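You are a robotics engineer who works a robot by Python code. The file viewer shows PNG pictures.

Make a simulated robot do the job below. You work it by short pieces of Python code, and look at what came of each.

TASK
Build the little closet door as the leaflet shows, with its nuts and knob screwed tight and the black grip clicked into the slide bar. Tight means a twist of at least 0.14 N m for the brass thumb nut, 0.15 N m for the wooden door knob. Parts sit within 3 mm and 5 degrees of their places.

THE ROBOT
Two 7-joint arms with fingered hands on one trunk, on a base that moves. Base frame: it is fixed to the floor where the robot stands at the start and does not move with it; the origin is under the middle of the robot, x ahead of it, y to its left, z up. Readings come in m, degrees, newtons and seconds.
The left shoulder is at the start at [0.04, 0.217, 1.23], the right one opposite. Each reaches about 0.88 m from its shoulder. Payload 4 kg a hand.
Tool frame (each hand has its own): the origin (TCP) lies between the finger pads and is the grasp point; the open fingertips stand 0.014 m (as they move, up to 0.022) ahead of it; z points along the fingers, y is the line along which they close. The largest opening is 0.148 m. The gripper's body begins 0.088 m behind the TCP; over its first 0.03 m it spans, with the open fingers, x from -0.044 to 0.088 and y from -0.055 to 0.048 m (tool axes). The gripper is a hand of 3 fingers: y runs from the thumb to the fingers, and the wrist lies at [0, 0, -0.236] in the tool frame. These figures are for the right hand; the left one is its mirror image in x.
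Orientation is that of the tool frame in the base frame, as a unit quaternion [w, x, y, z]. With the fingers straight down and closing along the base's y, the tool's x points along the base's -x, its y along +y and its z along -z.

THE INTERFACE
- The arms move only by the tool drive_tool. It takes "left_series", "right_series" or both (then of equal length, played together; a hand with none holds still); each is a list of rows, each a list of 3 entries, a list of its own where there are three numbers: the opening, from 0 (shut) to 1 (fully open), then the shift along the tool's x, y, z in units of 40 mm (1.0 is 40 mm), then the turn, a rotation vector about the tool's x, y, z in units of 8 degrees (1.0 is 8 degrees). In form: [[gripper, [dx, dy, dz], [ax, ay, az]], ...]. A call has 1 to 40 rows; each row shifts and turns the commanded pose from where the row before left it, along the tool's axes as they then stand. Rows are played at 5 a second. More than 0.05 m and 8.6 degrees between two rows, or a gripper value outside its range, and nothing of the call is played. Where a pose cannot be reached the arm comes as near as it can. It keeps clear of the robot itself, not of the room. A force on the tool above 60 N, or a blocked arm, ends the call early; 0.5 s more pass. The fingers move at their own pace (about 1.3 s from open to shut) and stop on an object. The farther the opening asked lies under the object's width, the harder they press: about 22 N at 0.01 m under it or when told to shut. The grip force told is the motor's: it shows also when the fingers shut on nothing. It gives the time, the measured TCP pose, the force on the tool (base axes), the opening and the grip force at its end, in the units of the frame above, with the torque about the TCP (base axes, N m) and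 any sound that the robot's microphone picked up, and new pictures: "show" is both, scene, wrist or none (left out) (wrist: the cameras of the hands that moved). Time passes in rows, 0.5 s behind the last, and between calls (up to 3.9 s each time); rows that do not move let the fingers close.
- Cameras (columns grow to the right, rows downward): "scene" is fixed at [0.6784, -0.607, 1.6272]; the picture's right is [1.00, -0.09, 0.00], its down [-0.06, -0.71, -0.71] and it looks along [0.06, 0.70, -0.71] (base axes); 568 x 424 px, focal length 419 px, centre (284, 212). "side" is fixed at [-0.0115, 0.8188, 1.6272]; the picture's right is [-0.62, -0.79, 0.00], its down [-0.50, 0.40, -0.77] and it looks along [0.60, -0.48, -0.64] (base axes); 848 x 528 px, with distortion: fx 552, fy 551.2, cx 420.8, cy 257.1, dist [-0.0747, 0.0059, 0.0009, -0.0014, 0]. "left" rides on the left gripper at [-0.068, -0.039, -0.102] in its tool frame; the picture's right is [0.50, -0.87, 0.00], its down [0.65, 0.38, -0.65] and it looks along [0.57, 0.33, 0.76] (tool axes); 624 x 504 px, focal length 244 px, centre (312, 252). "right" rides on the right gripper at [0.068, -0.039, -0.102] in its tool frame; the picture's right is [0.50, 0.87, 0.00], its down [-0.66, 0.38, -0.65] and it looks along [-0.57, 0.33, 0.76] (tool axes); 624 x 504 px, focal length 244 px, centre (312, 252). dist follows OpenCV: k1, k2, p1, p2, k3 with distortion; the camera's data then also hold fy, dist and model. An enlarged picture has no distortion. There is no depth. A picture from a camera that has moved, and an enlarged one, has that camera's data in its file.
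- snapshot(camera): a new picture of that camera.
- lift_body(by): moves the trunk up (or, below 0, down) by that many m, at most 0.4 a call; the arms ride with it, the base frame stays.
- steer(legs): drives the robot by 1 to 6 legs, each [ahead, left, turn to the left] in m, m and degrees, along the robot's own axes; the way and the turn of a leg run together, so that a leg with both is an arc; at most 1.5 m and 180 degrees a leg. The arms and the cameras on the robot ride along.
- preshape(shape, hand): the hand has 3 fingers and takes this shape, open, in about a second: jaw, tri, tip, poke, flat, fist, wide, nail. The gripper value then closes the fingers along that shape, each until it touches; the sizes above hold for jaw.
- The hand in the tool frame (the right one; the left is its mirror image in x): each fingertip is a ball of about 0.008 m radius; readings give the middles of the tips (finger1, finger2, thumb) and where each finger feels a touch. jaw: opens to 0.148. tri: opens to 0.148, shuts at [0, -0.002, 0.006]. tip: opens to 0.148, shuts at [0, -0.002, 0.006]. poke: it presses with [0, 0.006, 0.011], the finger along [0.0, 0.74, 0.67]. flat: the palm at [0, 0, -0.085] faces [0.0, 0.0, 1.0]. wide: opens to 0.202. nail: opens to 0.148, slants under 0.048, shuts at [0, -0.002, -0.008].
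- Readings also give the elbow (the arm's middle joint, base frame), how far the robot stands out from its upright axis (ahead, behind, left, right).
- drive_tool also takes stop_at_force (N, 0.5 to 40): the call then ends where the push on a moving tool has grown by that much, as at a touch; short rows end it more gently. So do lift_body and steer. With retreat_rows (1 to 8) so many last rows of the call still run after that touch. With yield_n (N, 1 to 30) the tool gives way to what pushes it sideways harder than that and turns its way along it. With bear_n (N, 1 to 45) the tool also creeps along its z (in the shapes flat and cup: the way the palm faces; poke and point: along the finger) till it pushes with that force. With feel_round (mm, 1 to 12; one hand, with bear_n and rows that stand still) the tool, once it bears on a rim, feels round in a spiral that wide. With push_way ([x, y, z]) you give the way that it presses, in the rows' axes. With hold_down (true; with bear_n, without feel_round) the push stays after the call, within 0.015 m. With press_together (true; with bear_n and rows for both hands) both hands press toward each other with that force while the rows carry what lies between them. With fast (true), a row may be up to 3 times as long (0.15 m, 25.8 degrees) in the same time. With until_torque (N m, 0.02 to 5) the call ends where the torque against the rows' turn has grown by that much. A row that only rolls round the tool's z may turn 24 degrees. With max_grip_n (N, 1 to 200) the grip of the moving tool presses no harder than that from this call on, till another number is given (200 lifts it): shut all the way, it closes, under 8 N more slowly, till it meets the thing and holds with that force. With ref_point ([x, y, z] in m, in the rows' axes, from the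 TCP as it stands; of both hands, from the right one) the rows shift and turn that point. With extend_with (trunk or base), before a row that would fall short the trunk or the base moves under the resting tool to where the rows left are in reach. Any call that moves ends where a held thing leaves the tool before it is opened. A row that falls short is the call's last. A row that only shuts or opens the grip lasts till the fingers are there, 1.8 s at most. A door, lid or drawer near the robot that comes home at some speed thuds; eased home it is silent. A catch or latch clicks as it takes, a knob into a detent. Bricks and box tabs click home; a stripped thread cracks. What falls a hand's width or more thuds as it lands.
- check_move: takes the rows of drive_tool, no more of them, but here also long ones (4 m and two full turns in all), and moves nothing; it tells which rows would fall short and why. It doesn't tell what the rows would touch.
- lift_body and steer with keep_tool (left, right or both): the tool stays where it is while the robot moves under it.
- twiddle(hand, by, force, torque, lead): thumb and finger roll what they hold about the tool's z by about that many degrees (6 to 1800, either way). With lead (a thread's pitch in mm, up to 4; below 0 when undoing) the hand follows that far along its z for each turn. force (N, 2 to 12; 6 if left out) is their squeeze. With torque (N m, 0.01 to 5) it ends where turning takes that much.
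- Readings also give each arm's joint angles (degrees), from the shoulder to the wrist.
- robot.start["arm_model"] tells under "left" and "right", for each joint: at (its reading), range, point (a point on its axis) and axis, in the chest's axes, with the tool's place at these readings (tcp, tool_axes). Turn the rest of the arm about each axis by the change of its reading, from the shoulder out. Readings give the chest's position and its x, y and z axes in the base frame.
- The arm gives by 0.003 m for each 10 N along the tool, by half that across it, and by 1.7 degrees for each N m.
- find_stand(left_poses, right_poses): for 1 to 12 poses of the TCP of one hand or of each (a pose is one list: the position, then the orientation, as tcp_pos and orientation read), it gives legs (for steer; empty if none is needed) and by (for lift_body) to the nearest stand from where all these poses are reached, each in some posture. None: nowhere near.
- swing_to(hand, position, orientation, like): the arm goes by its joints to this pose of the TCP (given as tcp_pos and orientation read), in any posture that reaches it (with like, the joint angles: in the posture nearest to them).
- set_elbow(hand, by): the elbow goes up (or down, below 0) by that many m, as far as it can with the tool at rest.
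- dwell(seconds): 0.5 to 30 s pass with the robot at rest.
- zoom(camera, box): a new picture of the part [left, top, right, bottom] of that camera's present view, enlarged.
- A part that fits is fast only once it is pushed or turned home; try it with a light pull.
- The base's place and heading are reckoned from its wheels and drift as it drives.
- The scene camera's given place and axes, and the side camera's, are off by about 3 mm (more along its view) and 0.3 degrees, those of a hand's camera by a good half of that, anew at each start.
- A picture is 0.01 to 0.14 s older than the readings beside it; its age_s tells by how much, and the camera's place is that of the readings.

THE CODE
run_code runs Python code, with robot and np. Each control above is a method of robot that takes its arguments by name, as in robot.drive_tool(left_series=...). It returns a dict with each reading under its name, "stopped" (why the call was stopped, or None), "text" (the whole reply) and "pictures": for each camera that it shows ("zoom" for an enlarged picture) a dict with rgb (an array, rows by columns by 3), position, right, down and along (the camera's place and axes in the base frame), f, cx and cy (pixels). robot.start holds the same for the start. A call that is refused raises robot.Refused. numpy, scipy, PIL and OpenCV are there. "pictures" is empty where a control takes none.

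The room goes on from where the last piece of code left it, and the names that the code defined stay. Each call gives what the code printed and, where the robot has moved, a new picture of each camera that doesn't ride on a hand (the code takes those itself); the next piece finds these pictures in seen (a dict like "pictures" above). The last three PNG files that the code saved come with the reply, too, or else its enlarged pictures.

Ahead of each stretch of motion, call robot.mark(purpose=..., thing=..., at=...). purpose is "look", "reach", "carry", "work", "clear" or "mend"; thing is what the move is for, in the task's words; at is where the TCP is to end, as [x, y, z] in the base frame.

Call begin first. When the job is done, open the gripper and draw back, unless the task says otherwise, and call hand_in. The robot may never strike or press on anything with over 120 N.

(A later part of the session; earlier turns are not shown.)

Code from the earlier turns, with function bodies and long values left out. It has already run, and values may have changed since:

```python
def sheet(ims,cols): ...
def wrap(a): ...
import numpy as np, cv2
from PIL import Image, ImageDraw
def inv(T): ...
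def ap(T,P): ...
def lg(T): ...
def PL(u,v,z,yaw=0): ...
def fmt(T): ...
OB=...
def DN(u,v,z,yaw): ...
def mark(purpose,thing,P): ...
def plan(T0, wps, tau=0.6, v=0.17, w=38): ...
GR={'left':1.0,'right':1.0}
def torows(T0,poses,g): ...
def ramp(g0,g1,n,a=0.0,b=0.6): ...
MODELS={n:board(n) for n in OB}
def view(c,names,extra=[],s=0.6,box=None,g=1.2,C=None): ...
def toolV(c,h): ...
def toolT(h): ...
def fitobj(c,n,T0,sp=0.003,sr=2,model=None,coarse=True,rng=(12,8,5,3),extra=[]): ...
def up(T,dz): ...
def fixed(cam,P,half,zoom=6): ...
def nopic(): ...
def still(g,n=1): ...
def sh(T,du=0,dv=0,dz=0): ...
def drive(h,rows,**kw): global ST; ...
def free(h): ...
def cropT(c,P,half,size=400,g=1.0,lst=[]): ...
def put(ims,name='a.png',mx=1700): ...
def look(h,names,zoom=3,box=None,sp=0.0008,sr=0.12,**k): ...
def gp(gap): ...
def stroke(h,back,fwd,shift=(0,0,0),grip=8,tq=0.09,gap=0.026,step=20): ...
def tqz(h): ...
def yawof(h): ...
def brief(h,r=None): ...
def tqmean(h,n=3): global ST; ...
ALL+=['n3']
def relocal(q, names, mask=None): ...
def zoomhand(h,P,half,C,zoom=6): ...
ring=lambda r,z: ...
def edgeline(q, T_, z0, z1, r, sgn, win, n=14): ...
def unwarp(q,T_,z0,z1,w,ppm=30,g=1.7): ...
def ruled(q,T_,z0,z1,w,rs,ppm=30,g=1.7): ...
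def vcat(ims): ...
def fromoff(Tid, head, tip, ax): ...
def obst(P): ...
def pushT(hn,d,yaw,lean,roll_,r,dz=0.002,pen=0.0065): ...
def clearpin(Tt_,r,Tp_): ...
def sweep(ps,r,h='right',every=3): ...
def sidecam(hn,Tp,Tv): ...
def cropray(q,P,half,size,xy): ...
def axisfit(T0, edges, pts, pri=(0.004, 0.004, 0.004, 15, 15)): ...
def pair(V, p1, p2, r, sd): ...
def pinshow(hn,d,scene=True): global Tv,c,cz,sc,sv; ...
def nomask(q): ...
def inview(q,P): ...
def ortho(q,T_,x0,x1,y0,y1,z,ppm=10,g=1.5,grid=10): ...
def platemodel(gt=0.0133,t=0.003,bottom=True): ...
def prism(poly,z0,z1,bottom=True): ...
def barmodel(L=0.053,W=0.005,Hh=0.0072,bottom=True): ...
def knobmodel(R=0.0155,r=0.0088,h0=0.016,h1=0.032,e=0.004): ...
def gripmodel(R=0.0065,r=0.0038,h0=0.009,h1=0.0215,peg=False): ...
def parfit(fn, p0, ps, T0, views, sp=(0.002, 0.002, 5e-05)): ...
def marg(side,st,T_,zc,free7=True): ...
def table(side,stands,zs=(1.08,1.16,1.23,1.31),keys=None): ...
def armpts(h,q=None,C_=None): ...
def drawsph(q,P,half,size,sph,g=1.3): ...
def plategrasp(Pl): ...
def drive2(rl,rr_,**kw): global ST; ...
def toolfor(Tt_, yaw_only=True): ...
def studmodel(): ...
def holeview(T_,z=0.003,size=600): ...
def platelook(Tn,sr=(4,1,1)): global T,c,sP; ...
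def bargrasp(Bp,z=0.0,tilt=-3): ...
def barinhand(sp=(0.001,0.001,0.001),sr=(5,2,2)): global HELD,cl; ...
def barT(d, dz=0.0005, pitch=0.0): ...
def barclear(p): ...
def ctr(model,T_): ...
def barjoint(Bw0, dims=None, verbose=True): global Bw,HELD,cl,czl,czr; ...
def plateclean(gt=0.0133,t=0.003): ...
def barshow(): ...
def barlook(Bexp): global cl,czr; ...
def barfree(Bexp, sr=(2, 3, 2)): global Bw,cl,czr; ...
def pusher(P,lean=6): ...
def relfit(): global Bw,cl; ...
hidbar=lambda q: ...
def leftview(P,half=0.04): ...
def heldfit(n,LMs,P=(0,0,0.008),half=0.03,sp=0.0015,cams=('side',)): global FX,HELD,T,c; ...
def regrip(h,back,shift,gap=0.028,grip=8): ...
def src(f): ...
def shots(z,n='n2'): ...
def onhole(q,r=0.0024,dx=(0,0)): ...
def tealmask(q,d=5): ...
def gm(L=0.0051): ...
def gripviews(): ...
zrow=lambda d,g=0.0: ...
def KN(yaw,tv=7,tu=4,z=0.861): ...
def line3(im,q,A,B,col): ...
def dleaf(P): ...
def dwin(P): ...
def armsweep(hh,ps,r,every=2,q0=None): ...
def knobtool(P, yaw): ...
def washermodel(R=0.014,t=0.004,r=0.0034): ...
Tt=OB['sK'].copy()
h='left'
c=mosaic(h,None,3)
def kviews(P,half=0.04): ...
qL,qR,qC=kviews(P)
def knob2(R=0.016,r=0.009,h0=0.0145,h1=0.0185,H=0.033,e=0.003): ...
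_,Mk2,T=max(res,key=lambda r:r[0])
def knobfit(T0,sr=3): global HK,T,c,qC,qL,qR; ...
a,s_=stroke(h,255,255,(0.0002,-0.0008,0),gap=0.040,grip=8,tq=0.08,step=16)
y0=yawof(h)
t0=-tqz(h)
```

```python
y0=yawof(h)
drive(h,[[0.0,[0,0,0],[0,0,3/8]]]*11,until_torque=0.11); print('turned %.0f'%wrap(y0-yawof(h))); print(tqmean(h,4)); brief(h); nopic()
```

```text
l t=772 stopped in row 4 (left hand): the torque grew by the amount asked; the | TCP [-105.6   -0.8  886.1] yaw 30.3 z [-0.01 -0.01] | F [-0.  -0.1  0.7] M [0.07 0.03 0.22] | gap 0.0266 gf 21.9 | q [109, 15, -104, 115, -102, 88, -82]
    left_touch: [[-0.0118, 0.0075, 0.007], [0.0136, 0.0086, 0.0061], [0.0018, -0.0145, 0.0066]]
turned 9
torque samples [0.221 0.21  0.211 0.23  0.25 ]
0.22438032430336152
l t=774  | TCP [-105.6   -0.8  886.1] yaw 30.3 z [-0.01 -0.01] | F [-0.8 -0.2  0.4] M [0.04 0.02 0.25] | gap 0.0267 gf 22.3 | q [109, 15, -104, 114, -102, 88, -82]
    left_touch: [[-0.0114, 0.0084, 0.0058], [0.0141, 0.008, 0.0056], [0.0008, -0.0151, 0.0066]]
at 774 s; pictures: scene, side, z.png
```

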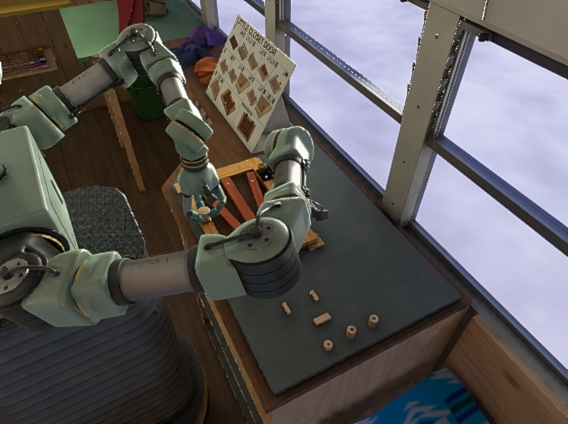

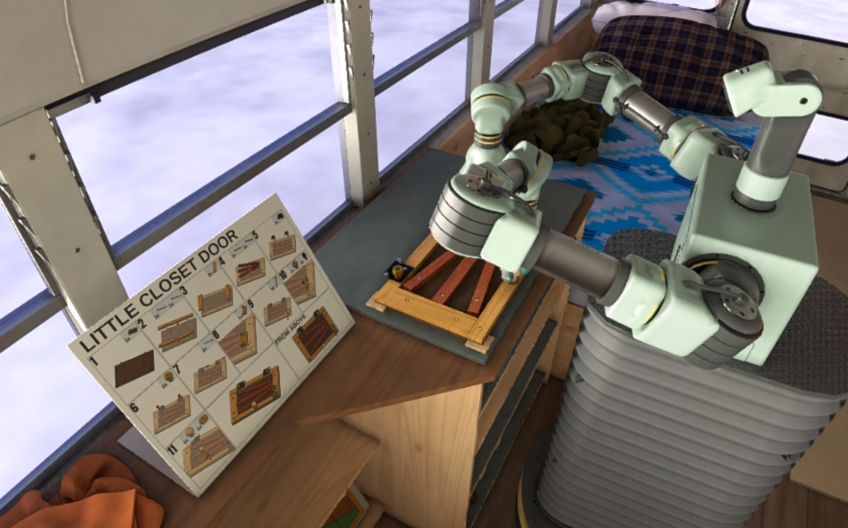

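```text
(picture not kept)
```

```python
h='left'; g=gp(0.046)
mark('clear','wooden door knob',(-0.12,0.16,1.0))
drive(h,still(g,1),max_grip_n=8)
free('left'); free('right'); TL=toolT('left'); TR=toolT('right')
psL=plan(TL,[(up(TL,0.045),0.08),DN(-0.12,0.16,1.0,50)]); psR=plan(TR,[up(TR,0.03),DN(-0.03,-0.40,1.0,171)])
drive2(torows(TL,psL,ramp(g,1.0,len(psL),0.35,0.9)),torows(TR,psR,ramp(GR['right'],1.0,len(psR),0.3,0.9)))
q=fixed('scene',[[-0.13,-0.19,0.85],[0.14,0.19,0.85],[-0.13,0.19,0.85],[0.14,-0.19,0.85]],0.03,6)
put(q['rgb'])
```

```text
l t=775  | TCP [-105.4   -0.8  885.9] yaw 29.9 z [-0.01 -0.01] | F [-0.6  0.8 -0.1] M [-0.01 -0.03  0.05] | gap 0.047 gf 0.0 | q [109, 15, -104, 115, -102, 88, -82]
l t=778  | TCP [-120.5  161.8  999.5] yaw 49.9 z [ 0. -0.] | F [ 0.5 -0.4  0. ] M [-0.   -0.03  0.02] | gap 0.1482 gf 0.0 | q [126, 41, -104, 122, -94, 103, -88]
r t=778  | TCP [ -30.  -401.   999.6] yaw 170.9 z [-0.  0.] | F [0.4 0.1 0.1] M [-0.   -0.01 -0.01] | gap 0.1459 gf 0.0 | q [128, 62, -113, 99, -113, 121, 4]
at 778 s; pictures: scene, side, a.png
```

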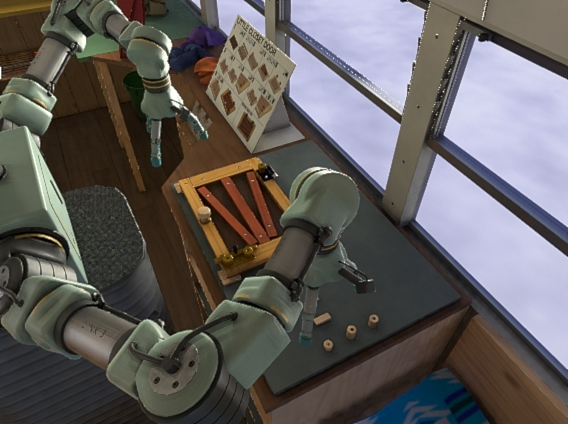

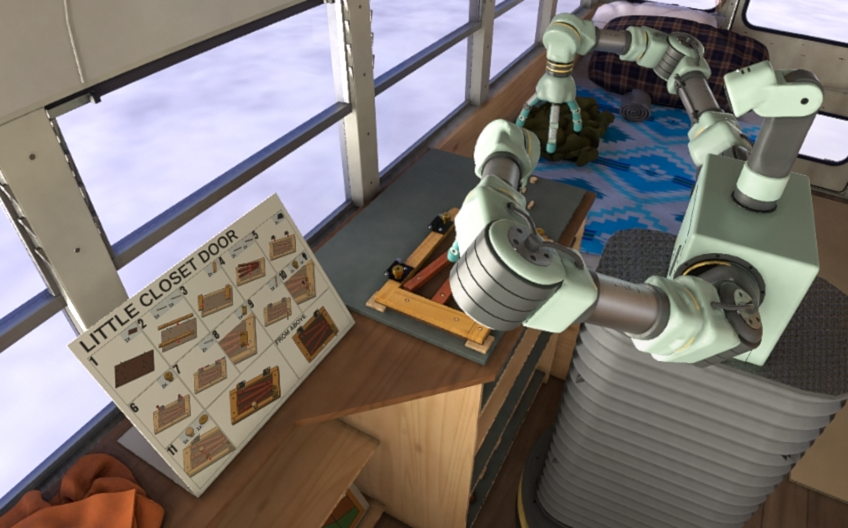

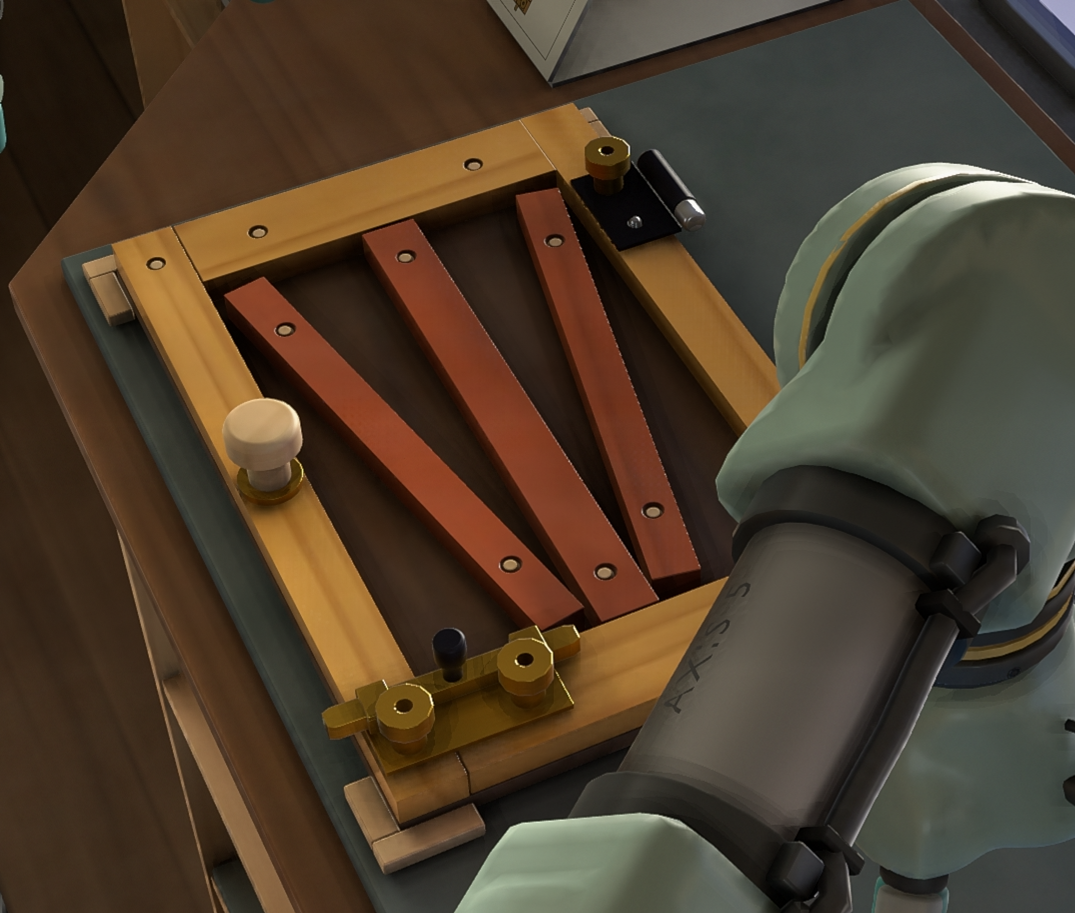

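```python
OB['knob']=Tt@PL(0,0,0.003)
NM=ALL+['plate','bar','n1','n2','grip','washer','knob','p1','p2']
cR=look('right',ALL,sp=0.002,sr=0.3); cL=look('left',ALL,sp=0.002,sr=0.3)
pts=np.array([[-0.14,-0.19,0.85],[0.15,0.19,0.85],[-0.14,0.19,0.85],[0.15,-0.19,0.85]])
put([view(cR,[],s=0.45),view(cL,[],s=0.45)])
ims=[]
for n in ('p1','p2'):
    P=ap(OB['h'+n[1]],(0,0.01,0.008))
    for q in (fixed('side',P,0.045),zoomhand('right',P,0.045,cR['C']),zoomhand('left',P,0.045,cL['C'])):
        ims.append(cropT(q,P,0.042,480,1.7,[(MODELS[n],OB[n])]))
put(sheet(ims,3),'b.png')
q=relocal(fixed('scene',pts,0.02,6),['stA','r1','bM','b1','b2'])
for n in ('stA','r1','b1','bM','b2','h1','n3','plate','bar','n1','n2','grip','washer','knob'):
    Tf=fitobj(q,n,OB[n],(0.002,0.002,0.0005),(0.01,0.01,1),coarse=False); d=lg(inv(OB[n])@Tf); print('    off mm',np.round(d[:3]*1000,1),'deg',np.round(np.degrees(d[5]),1))
```

```text
locate: cam shift [ 2.24 -1.51 -1.3 ] rot [ 0.11 -0.11  0.14] n 434 inl 0.83 med 0.38 sd [0.55 0.29 0.59] [0.046 0.072 0.054]
locate: cam shift [-0.83  0.75  1.21] rot [0.18 0.28 0.1 ] n 327 inl 0.85 med 0.33 sd [0.34 0.6  0.45] [0.155 0.065 0.051]
relocal mrad [ 0.09  0.21 -3.4 ] 673 0.94 0.23
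stA [-105.35 -1.91 852.70]mm yaw 90.01 ry -0.40 rx 0.02 n 160 inl 0.91 med 0.17 sd [0.44 0.1  0.41] [0.01 0.01 0.03]
    off mm [-2.3 -0.1 -0.1] deg -0.0
r1 [-0.31 157.21 852.80]mm yaw -179.75 ry 0.01 rx 0.17 n 106 inl 0.96 med 0.08 sd [0.18 0.52 0.44] [0.01 0.01 0.1 ]
    off mm [-0.3  0.2  0. ] deg 0.1
b1 [49.85 0.12 852.71]mm yaw 78.99 ry 0.02 rx 0.08 n 134 inl 0.94 med 0.11 sd [0.45 0.11 0.44] [0.01 0.01 0.04]
    off mm [0.3 0.  0. ] deg -0.1
bM [0.36 -0.39 852.62]mm yaw 89.92 ry -0.00 rx 0.01 n 142 inl 0.96 med 0.21 sd [0.4  0.16 0.43] [0.01 0.01 0.04]
    off mm [ 0.3 -0.  -0.1] deg -0.1
b2 [-50.07 -0.71 852.57]mm yaw 100.87 ry 0.02 rx 0.03 n 137 inl 0.99 med 0.11 sd [0.38 0.2  0.43] [0.01 0.01 0.04]
    off mm [ 0.4 -0.1 -0.2] deg -0.1
h1 [104.97 94.57 853.66]mm yaw -91.97 ry 0.00 rx 0.00 n 118 inl 0.62 med 0.73 sd [0.54 0.25 0.47] [0.01 0.01 0.26]
    off mm [-0.4 -0.4  0.1] deg -1.5
n3 [104.49 109.08 855.94]mm yaw -0.02 ry -0.00 rx 0.00 n 109 inl 0.79 med 0.52 sd [0.26 0.55 0.48] [0.01 0.01 1.  ]
    off mm [-0.2 -0.4 -0.1] deg -0.0
plate [-79.69 -158.07 852.68]mm yaw -1.30 ry -0.00 rx 0.00 n 50 inl 0.88 med 0.24 sd [0.17 0.38 0.48] [0.01 0.01 0.22]
    off mm [ 0.3 -0.2 -0. ] deg 0.2
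bar [-80.24 -141.28 855.67]mm yaw 178.30 ry -0.00 rx -0.00 n 88 inl 0.61 med 0.52 sd [0.17 0.38 0.48] [0.01 0.01 0.17]
    off mm [-0.3 -0.1 -0. ] deg -0.0
n1 [-105.71 -157.96 855.73]mm yaw -0.02 ry -0.00 rx 0.00 n 131 inl 0.7 med 0.61 sd [0.13 0.38 0.49] [0.01 0.01 1.  ]
    off mm [-0.3  0.   0. ] deg -0.0
n2 [-55.54 -157.41 855.82]mm yaw -0.01 ry -0.00 rx 0.00 n 129 inl 0.65 med 0.7 sd [0.16 0.39 0.49] [0.01 0.01 1.  ]
    off mm [-0.1  0.6  0.1] deg 0.0
grip [-79.58 -140.39 863.17]mm yaw 178.35 ry -0.00 rx 0.00 n 39 inl 0.77 med 0.63 sd [0.17 0.43 0.49] [0.01 0.01 1.  ]
    off mm [-0.9 -1.   0.1] deg 0.0
washer [-105.30 0.27 852.76]mm yaw 0.02 ry -0.00 rx -0.00 n 85 inl 0.72 med 0.5 sd [0.14 0.47 0.48] [0.01 0.01 1.  ]
    off mm [0.1 0.7 0. ] deg 0.0
knob [-105.38 -0.12 855.77]mm yaw 0.07 ry 0.00 rx -0.00 n 82 inl 0.88 med 0.46 sd [0.14 0.48 0.48] [0.01 0.01 1.  ]
    off mm [-0.   0.3  0.1] deg 0.1
at 778 s; pictures: a.png, b.png
```

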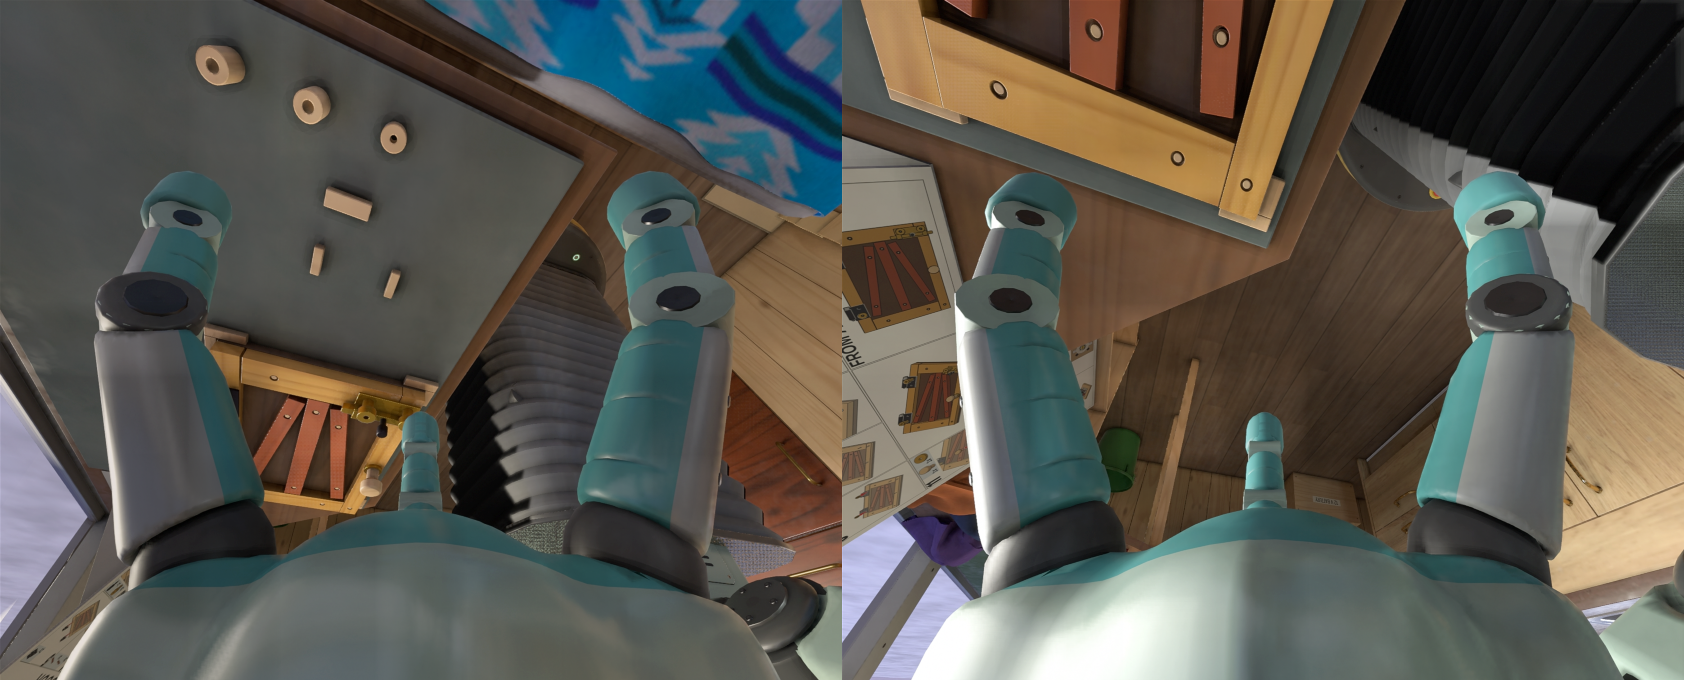

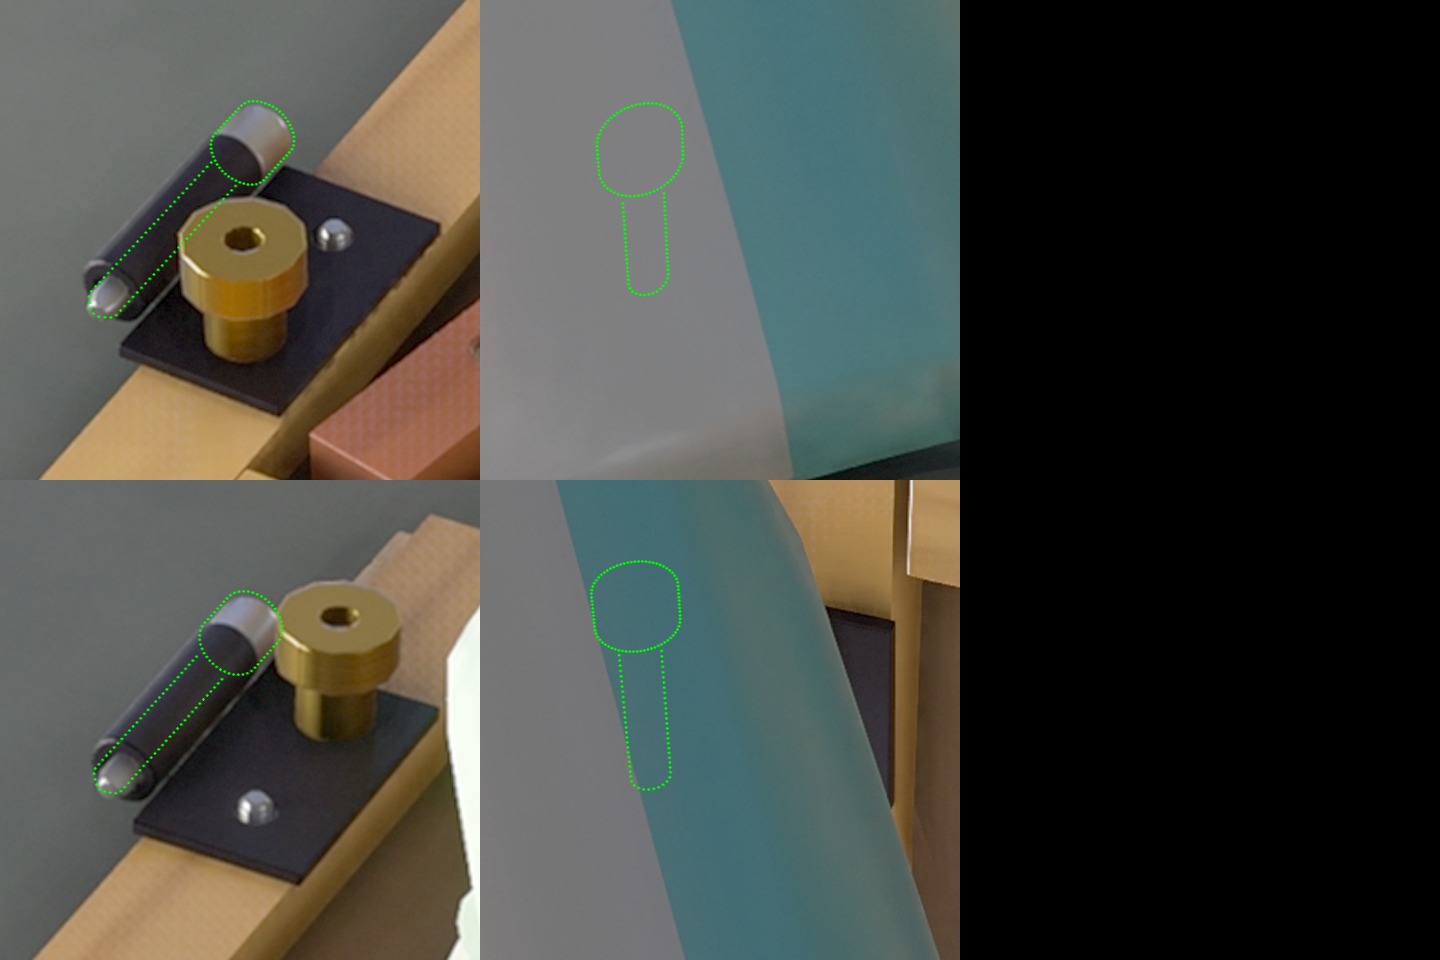

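Request:
hand_in()

```text
Handed in.
```

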